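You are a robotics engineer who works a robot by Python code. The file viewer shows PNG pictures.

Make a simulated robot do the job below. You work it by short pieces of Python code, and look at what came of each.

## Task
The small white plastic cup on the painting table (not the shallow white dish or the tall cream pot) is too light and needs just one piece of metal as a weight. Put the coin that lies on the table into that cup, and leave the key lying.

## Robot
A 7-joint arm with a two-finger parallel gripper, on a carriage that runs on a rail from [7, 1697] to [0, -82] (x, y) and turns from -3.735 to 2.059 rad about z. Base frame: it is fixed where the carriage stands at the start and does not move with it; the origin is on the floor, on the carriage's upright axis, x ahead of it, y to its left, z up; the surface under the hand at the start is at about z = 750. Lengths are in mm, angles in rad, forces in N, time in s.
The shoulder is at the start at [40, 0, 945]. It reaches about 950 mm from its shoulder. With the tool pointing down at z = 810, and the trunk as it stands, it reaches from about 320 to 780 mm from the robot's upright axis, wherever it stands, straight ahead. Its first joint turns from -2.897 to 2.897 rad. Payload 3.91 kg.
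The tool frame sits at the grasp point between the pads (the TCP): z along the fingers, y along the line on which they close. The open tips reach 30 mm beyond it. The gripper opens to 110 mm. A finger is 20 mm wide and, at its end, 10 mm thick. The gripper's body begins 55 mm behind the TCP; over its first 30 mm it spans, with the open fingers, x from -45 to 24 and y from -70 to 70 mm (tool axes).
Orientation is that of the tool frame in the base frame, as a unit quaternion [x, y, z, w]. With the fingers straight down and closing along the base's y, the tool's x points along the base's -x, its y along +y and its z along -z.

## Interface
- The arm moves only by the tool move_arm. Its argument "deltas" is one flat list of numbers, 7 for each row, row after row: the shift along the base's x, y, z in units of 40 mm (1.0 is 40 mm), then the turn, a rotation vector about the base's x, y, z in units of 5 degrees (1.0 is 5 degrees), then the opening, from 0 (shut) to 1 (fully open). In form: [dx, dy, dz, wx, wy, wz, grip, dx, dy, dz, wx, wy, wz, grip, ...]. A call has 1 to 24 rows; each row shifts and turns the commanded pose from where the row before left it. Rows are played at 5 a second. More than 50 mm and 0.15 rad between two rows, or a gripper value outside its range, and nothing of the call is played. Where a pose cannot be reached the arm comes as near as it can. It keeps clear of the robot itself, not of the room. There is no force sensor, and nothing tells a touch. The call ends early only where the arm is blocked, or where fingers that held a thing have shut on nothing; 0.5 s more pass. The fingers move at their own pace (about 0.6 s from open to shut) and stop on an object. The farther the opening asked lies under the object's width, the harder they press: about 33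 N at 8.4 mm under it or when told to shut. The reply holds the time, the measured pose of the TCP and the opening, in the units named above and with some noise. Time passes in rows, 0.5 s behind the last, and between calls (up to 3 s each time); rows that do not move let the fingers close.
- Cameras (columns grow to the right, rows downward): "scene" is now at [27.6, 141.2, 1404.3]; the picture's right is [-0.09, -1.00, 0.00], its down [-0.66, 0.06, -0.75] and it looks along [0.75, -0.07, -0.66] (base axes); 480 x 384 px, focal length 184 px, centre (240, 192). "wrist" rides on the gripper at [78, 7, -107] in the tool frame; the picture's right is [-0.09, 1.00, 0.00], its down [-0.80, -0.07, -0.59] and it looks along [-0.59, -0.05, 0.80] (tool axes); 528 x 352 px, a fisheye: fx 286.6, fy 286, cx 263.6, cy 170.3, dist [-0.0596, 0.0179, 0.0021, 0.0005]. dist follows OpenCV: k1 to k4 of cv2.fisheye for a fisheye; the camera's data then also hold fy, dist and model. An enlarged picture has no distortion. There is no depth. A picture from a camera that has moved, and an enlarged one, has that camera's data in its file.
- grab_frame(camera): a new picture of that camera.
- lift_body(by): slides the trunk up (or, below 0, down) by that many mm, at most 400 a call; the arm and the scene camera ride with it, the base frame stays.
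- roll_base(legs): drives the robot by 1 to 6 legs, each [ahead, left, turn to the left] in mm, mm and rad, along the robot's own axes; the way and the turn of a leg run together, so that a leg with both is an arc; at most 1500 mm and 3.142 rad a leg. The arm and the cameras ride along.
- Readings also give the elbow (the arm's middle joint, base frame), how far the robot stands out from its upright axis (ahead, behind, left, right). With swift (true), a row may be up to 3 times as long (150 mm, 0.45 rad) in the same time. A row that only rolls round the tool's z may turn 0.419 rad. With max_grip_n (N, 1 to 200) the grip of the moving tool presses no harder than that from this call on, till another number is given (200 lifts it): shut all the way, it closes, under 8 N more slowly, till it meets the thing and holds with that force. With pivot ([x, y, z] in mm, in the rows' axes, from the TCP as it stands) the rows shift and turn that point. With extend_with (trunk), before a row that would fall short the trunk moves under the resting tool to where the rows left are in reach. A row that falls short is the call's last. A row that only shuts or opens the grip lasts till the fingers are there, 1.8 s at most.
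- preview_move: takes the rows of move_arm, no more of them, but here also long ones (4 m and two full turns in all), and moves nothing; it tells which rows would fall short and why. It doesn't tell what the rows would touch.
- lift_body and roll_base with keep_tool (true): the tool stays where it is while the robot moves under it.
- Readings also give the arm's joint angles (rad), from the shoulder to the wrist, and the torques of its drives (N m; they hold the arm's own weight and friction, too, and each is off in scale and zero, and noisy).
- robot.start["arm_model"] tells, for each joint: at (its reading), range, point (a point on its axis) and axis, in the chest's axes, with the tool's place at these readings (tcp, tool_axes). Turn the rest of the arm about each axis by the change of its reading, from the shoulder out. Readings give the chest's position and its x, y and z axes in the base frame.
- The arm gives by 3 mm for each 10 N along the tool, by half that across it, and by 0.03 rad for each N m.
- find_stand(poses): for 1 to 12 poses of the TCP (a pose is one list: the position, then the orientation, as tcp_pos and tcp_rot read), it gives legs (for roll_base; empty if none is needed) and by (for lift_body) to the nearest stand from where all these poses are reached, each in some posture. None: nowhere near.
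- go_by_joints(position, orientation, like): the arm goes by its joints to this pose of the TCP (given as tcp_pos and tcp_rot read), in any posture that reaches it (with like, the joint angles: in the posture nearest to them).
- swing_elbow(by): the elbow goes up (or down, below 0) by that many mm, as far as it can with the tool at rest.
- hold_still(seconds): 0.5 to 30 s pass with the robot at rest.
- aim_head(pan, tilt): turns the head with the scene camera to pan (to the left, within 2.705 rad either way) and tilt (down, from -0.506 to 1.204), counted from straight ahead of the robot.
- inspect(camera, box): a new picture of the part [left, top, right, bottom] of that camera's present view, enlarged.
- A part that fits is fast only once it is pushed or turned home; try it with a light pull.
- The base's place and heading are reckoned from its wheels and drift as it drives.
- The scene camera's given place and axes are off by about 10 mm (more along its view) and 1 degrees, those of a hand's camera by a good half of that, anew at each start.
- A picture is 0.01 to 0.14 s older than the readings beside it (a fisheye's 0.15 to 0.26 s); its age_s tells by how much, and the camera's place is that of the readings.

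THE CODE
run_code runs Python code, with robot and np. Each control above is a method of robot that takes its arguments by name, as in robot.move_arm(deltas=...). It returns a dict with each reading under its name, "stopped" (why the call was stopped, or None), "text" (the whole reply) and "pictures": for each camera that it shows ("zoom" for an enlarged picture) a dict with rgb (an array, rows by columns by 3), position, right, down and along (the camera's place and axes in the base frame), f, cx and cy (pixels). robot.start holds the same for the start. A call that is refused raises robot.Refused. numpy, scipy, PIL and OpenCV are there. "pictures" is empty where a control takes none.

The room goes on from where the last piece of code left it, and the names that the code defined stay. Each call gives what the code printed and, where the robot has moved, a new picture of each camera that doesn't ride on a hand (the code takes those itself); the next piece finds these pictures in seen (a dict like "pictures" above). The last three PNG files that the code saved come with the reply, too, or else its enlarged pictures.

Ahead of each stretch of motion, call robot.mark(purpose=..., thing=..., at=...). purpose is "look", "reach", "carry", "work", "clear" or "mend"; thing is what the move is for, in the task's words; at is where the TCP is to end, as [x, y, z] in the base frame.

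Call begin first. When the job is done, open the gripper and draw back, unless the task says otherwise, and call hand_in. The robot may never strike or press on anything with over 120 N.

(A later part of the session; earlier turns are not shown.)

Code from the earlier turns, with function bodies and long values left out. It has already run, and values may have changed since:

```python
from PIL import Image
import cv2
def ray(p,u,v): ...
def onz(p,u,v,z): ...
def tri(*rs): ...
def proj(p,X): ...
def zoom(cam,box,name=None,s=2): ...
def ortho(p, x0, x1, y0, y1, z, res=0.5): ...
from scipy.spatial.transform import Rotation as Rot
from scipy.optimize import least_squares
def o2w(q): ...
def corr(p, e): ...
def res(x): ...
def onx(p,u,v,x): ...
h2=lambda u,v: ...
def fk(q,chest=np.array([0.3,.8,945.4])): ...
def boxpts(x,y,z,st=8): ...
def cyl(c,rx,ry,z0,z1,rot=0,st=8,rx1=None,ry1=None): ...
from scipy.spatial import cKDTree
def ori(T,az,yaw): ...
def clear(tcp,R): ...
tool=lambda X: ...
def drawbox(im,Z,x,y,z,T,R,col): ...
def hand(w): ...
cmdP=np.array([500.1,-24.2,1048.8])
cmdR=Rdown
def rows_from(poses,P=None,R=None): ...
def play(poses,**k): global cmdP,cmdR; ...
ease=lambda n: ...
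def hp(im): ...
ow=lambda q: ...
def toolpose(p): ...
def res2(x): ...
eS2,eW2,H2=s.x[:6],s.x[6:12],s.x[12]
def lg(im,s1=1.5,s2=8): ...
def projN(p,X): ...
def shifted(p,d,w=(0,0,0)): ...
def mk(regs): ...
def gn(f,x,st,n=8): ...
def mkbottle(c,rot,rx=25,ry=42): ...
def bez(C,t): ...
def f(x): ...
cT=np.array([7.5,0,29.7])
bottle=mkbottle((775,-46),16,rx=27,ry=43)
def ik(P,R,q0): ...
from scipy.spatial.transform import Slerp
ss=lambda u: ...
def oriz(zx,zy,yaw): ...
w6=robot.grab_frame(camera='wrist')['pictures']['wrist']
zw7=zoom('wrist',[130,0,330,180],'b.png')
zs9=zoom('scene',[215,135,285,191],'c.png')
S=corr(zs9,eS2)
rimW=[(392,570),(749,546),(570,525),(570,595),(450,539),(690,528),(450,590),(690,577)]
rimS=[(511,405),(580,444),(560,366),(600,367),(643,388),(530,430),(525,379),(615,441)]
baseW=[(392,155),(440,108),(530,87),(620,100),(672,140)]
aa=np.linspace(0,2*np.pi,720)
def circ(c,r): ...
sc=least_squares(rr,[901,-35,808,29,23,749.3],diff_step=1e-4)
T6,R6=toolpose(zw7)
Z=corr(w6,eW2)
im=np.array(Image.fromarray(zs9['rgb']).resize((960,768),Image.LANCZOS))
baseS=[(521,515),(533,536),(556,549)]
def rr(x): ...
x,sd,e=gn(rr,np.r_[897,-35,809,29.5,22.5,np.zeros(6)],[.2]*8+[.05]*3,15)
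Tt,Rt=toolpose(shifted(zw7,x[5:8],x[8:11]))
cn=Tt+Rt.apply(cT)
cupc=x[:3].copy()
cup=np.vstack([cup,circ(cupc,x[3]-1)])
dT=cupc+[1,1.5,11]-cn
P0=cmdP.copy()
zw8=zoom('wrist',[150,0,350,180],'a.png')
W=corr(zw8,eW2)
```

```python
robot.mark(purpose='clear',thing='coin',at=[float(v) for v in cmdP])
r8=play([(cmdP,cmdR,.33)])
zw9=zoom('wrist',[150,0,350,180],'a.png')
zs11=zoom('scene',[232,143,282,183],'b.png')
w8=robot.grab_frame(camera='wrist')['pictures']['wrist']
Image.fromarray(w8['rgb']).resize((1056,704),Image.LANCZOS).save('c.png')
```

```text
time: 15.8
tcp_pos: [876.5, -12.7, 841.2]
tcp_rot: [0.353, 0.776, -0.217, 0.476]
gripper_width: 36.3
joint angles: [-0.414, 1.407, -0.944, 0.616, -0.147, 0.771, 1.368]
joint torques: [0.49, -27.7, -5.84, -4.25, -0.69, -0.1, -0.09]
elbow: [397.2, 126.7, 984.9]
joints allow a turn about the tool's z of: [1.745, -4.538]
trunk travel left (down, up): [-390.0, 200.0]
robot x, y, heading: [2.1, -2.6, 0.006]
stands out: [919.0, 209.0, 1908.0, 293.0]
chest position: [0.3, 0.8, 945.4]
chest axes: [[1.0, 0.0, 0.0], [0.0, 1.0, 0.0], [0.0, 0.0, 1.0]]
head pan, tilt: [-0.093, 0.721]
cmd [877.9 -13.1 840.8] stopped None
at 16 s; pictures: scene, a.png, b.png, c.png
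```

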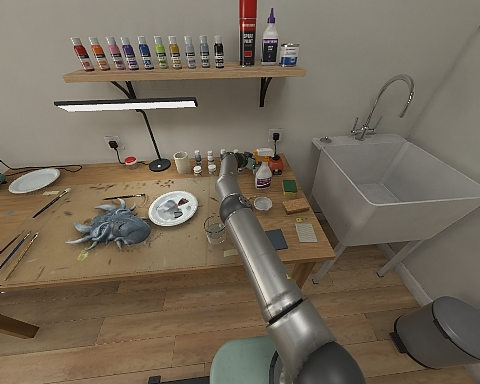

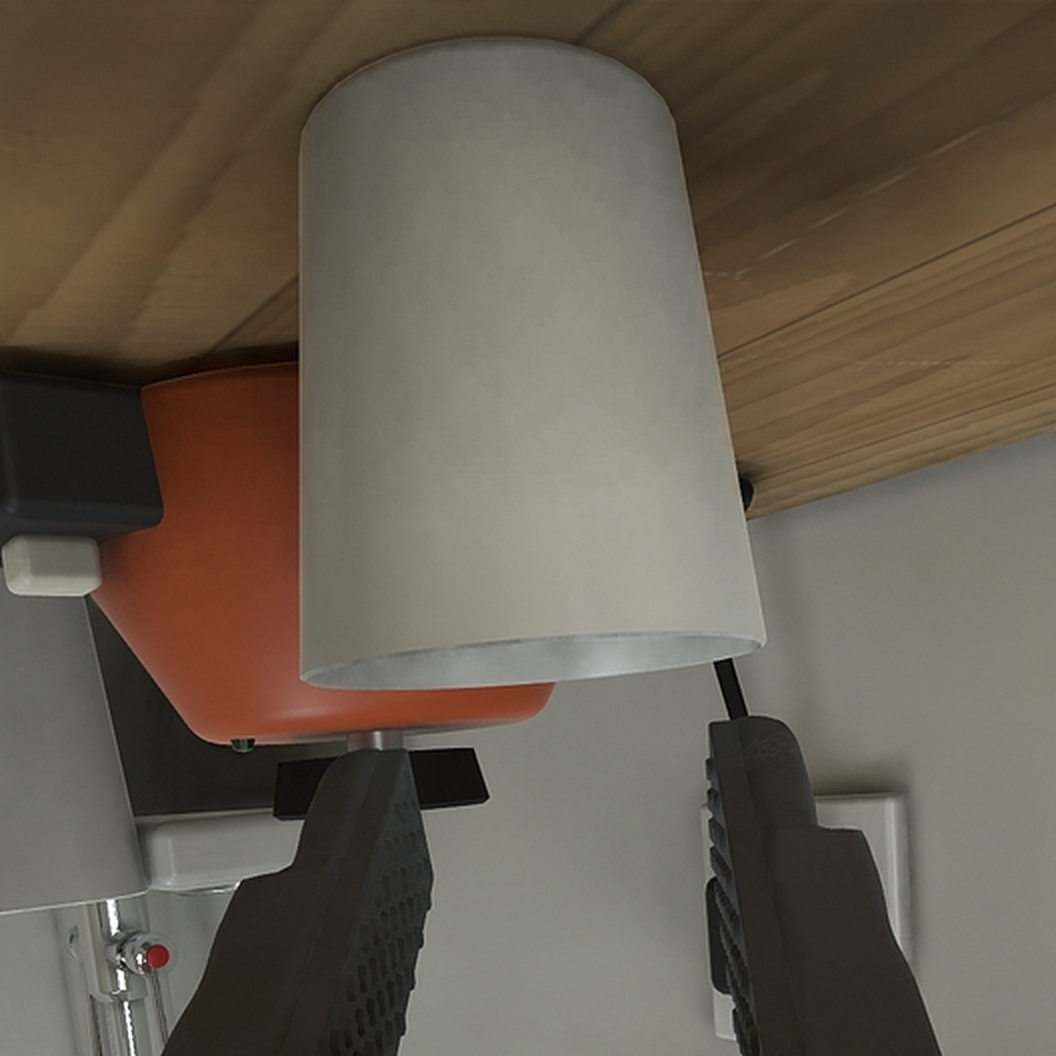

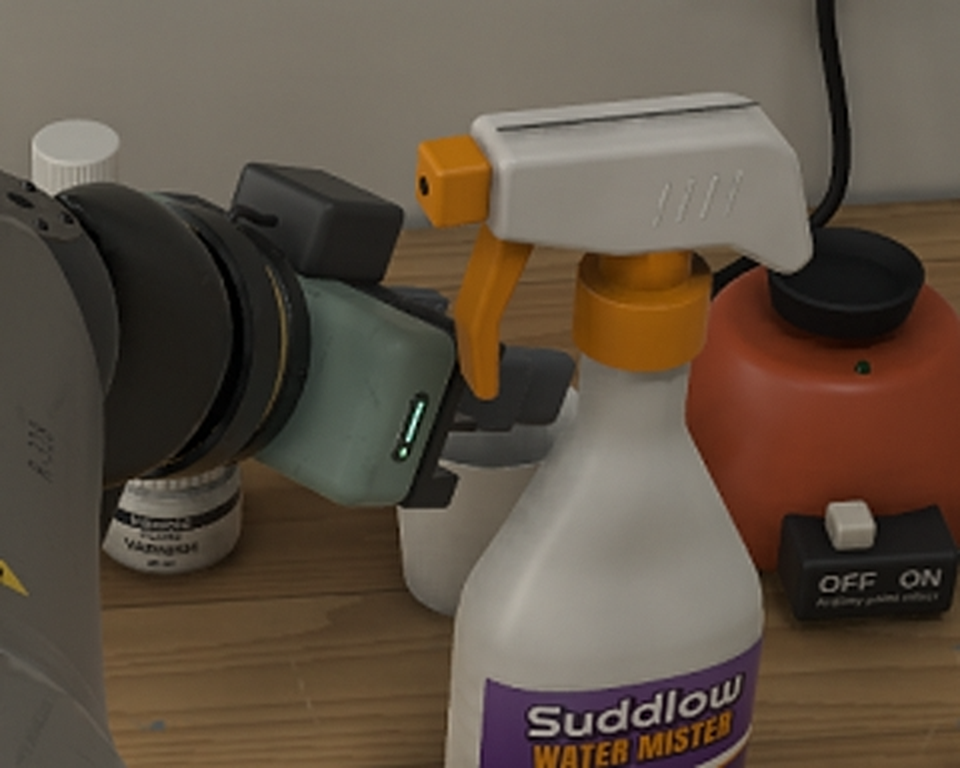

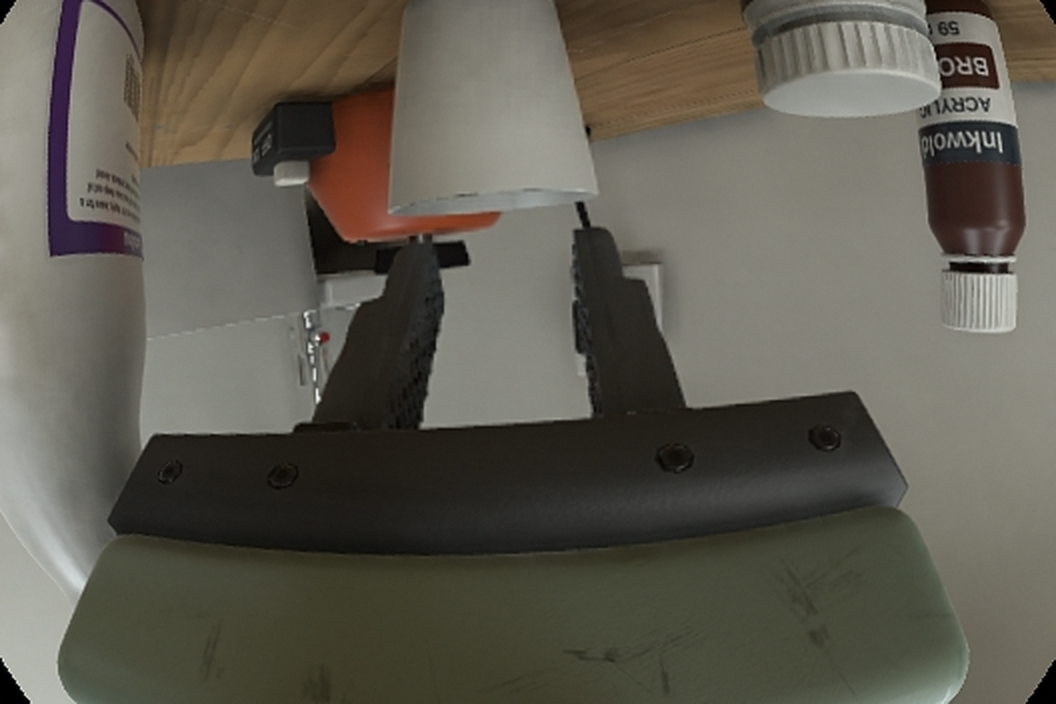

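```python
cs=cmdP+cmdR.apply(cT);Re=ori(48,-45,-38);sl=Slerp([0,1],Rot.concatenate([cmdR,Re]))
ctrl=[cs,cs+[-8,45,30],(830,105,865),(740,105,890)]
poses=[];cl=[]
for t in ease(14):
    R=sl(ss((t-.3)/.7));P=bez(ctrl,t)-R.apply(cT);g=.33+.67*float(ss((t-.55)/.42));poses.append((P,R,min(g,1.)))
    F,B=hand(110*g);cl.append(clear(P+[3,-1,0],R))
cl=np.array(cl);print(cl.T, 'wrist',P+R.apply([0,0,-205]))
pv=robot.preview_move(deltas=rows_from(poses))['text'];print(pv)
assert 'every row' in pv and cl[1:,0].min()>=cl[0,0]-.5 and cl[:,2].min()>6 and cl[:,1].min()>25
robot.mark(purpose='clear',thing='small white plastic cup',at=[float(v) for v in poses[-1][0]])
r9=play(poses)
w9=robot.grab_frame(camera='wrist')['pictures']['wrist']
Image.fromarray(w9['rgb']).resize((1056,704),Image.LANCZOS).rotate(180).save('a.png')
zoom('scene',[225,140,305,204],'b.png');zz=zoom('scene',[190,145,335,261],'c.png')
```

```text
[[ 19.3  21.9  25.8  30.5  35.3  42.5  50.8  60.2  51.4  45.3  49.7  56.2  62.3  64.5]
 [ 45.5  45.4  45.8  42.8  44.3  51.6  65.8  85.8  95.5 108.2 116.4 107.4 101.3  99.1]
 [ 10.4  13.6  18.5  24.9  38.   58.3  82.4 107.7 130.9 152.4 171.6 186.  194.9 197. ]
 [ 40.7  44.   48.9  55.1  61.9  70.8  83.9  99.5 113.  117.6 121.8 125.5 128.1 129.1]
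 [731.6 731.3 730.3 727.9 723.5 716.7 707.4 696.2 683.8 670.6 657.4 645.7 637.6 634.7]] wrist [ 620.8  225.5 1052.6]
every row is in reach
time: 19.0
tcp_pos: [730.9, 117.2, 916.3]
tcp_rot: [0.298, 0.863, -0.176, 0.367]
gripper_width: 109.4
joint angles: [-0.848, 0.93, -0.869, 1.312, -0.136, 0.716, 1.126]
joint torques: [0.74, -21.0, -7.04, -6.57, -0.56, -0.13, 0.01]
elbow: [272.3, 220.2, 1154.7]
joints allow a turn about the tool's z of: [2.443, -4.538]
trunk travel left (down, up): [-390.0, 200.0]
robot x, y, heading: [2.1, -2.6, 0.006]
stands out: [792.0, 209.0, 1908.0, 293.0]
chest position: [0.2, 0.8, 944.9]
chest axes: [[1.0, 0.0, 0.0001], [0.0, 1.0, 0.0], [-0.0001, 0.0, 1.0]]
head pan, tilt: [-0.093, 0.721]
cmd [728.6 117.7 915.4] stopped None
at 19 s; pictures: scene, a.png, b.png, c.png
```

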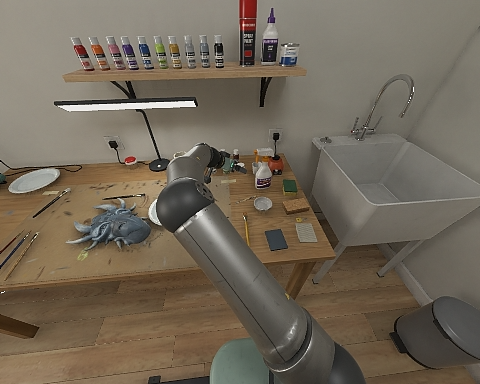

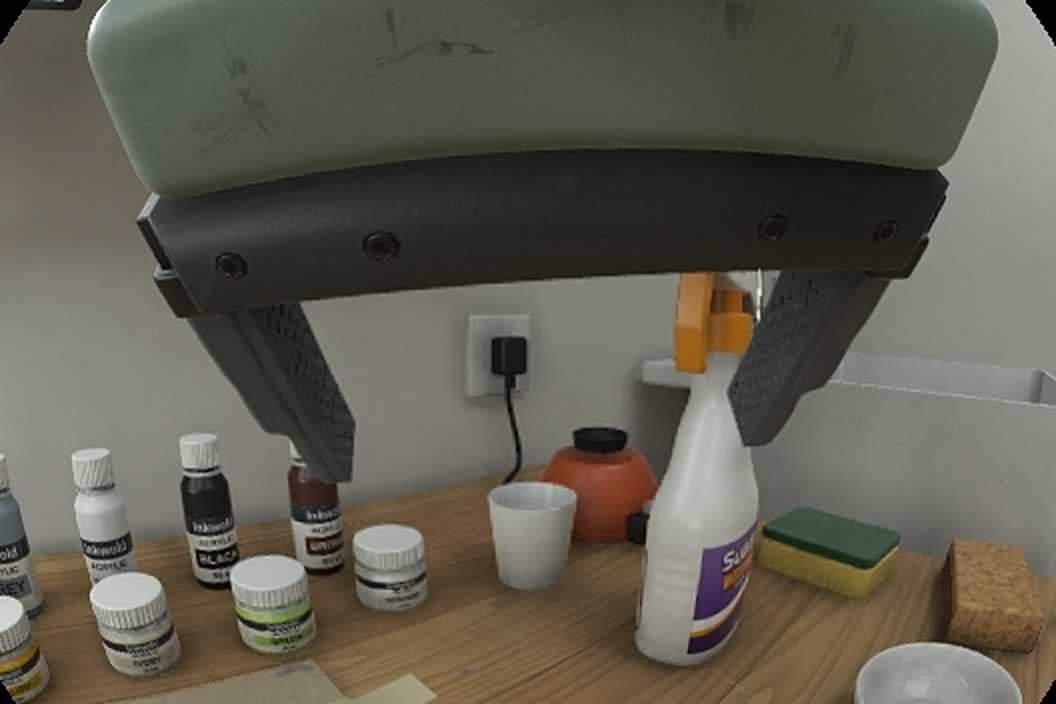

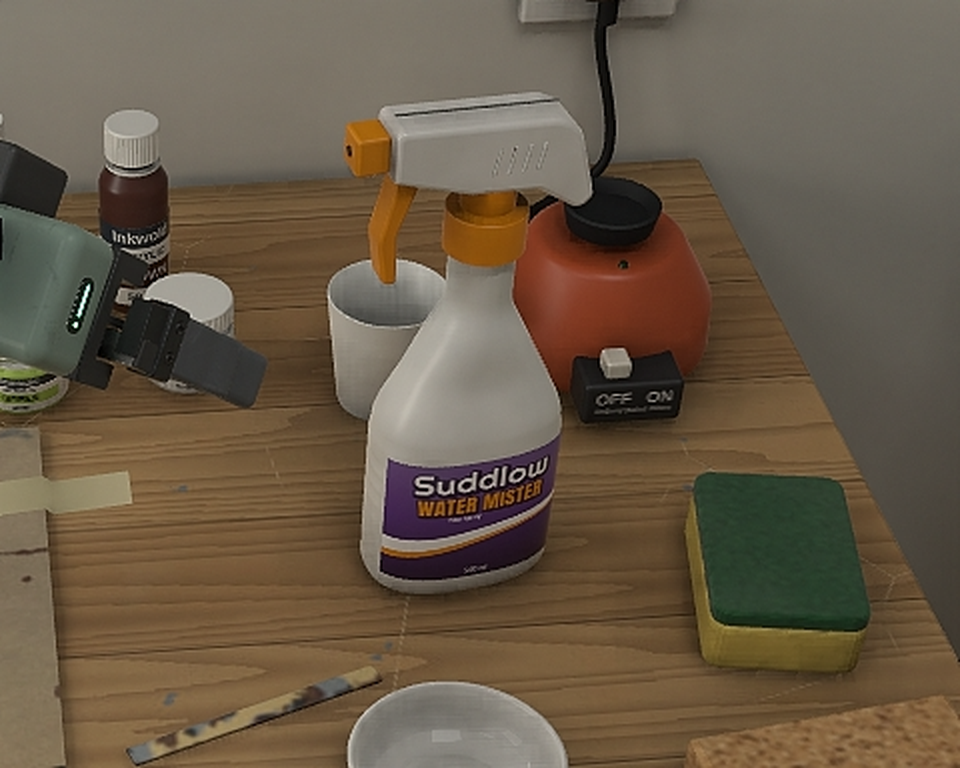

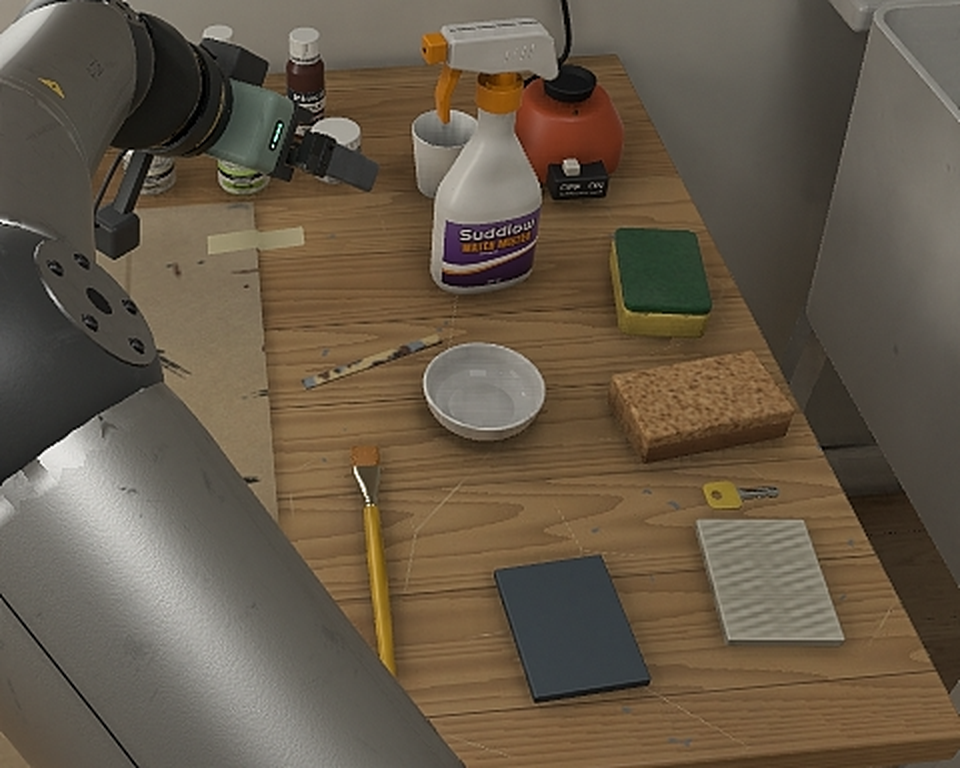

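Request:
hand_in()

```text
Handed in.
```

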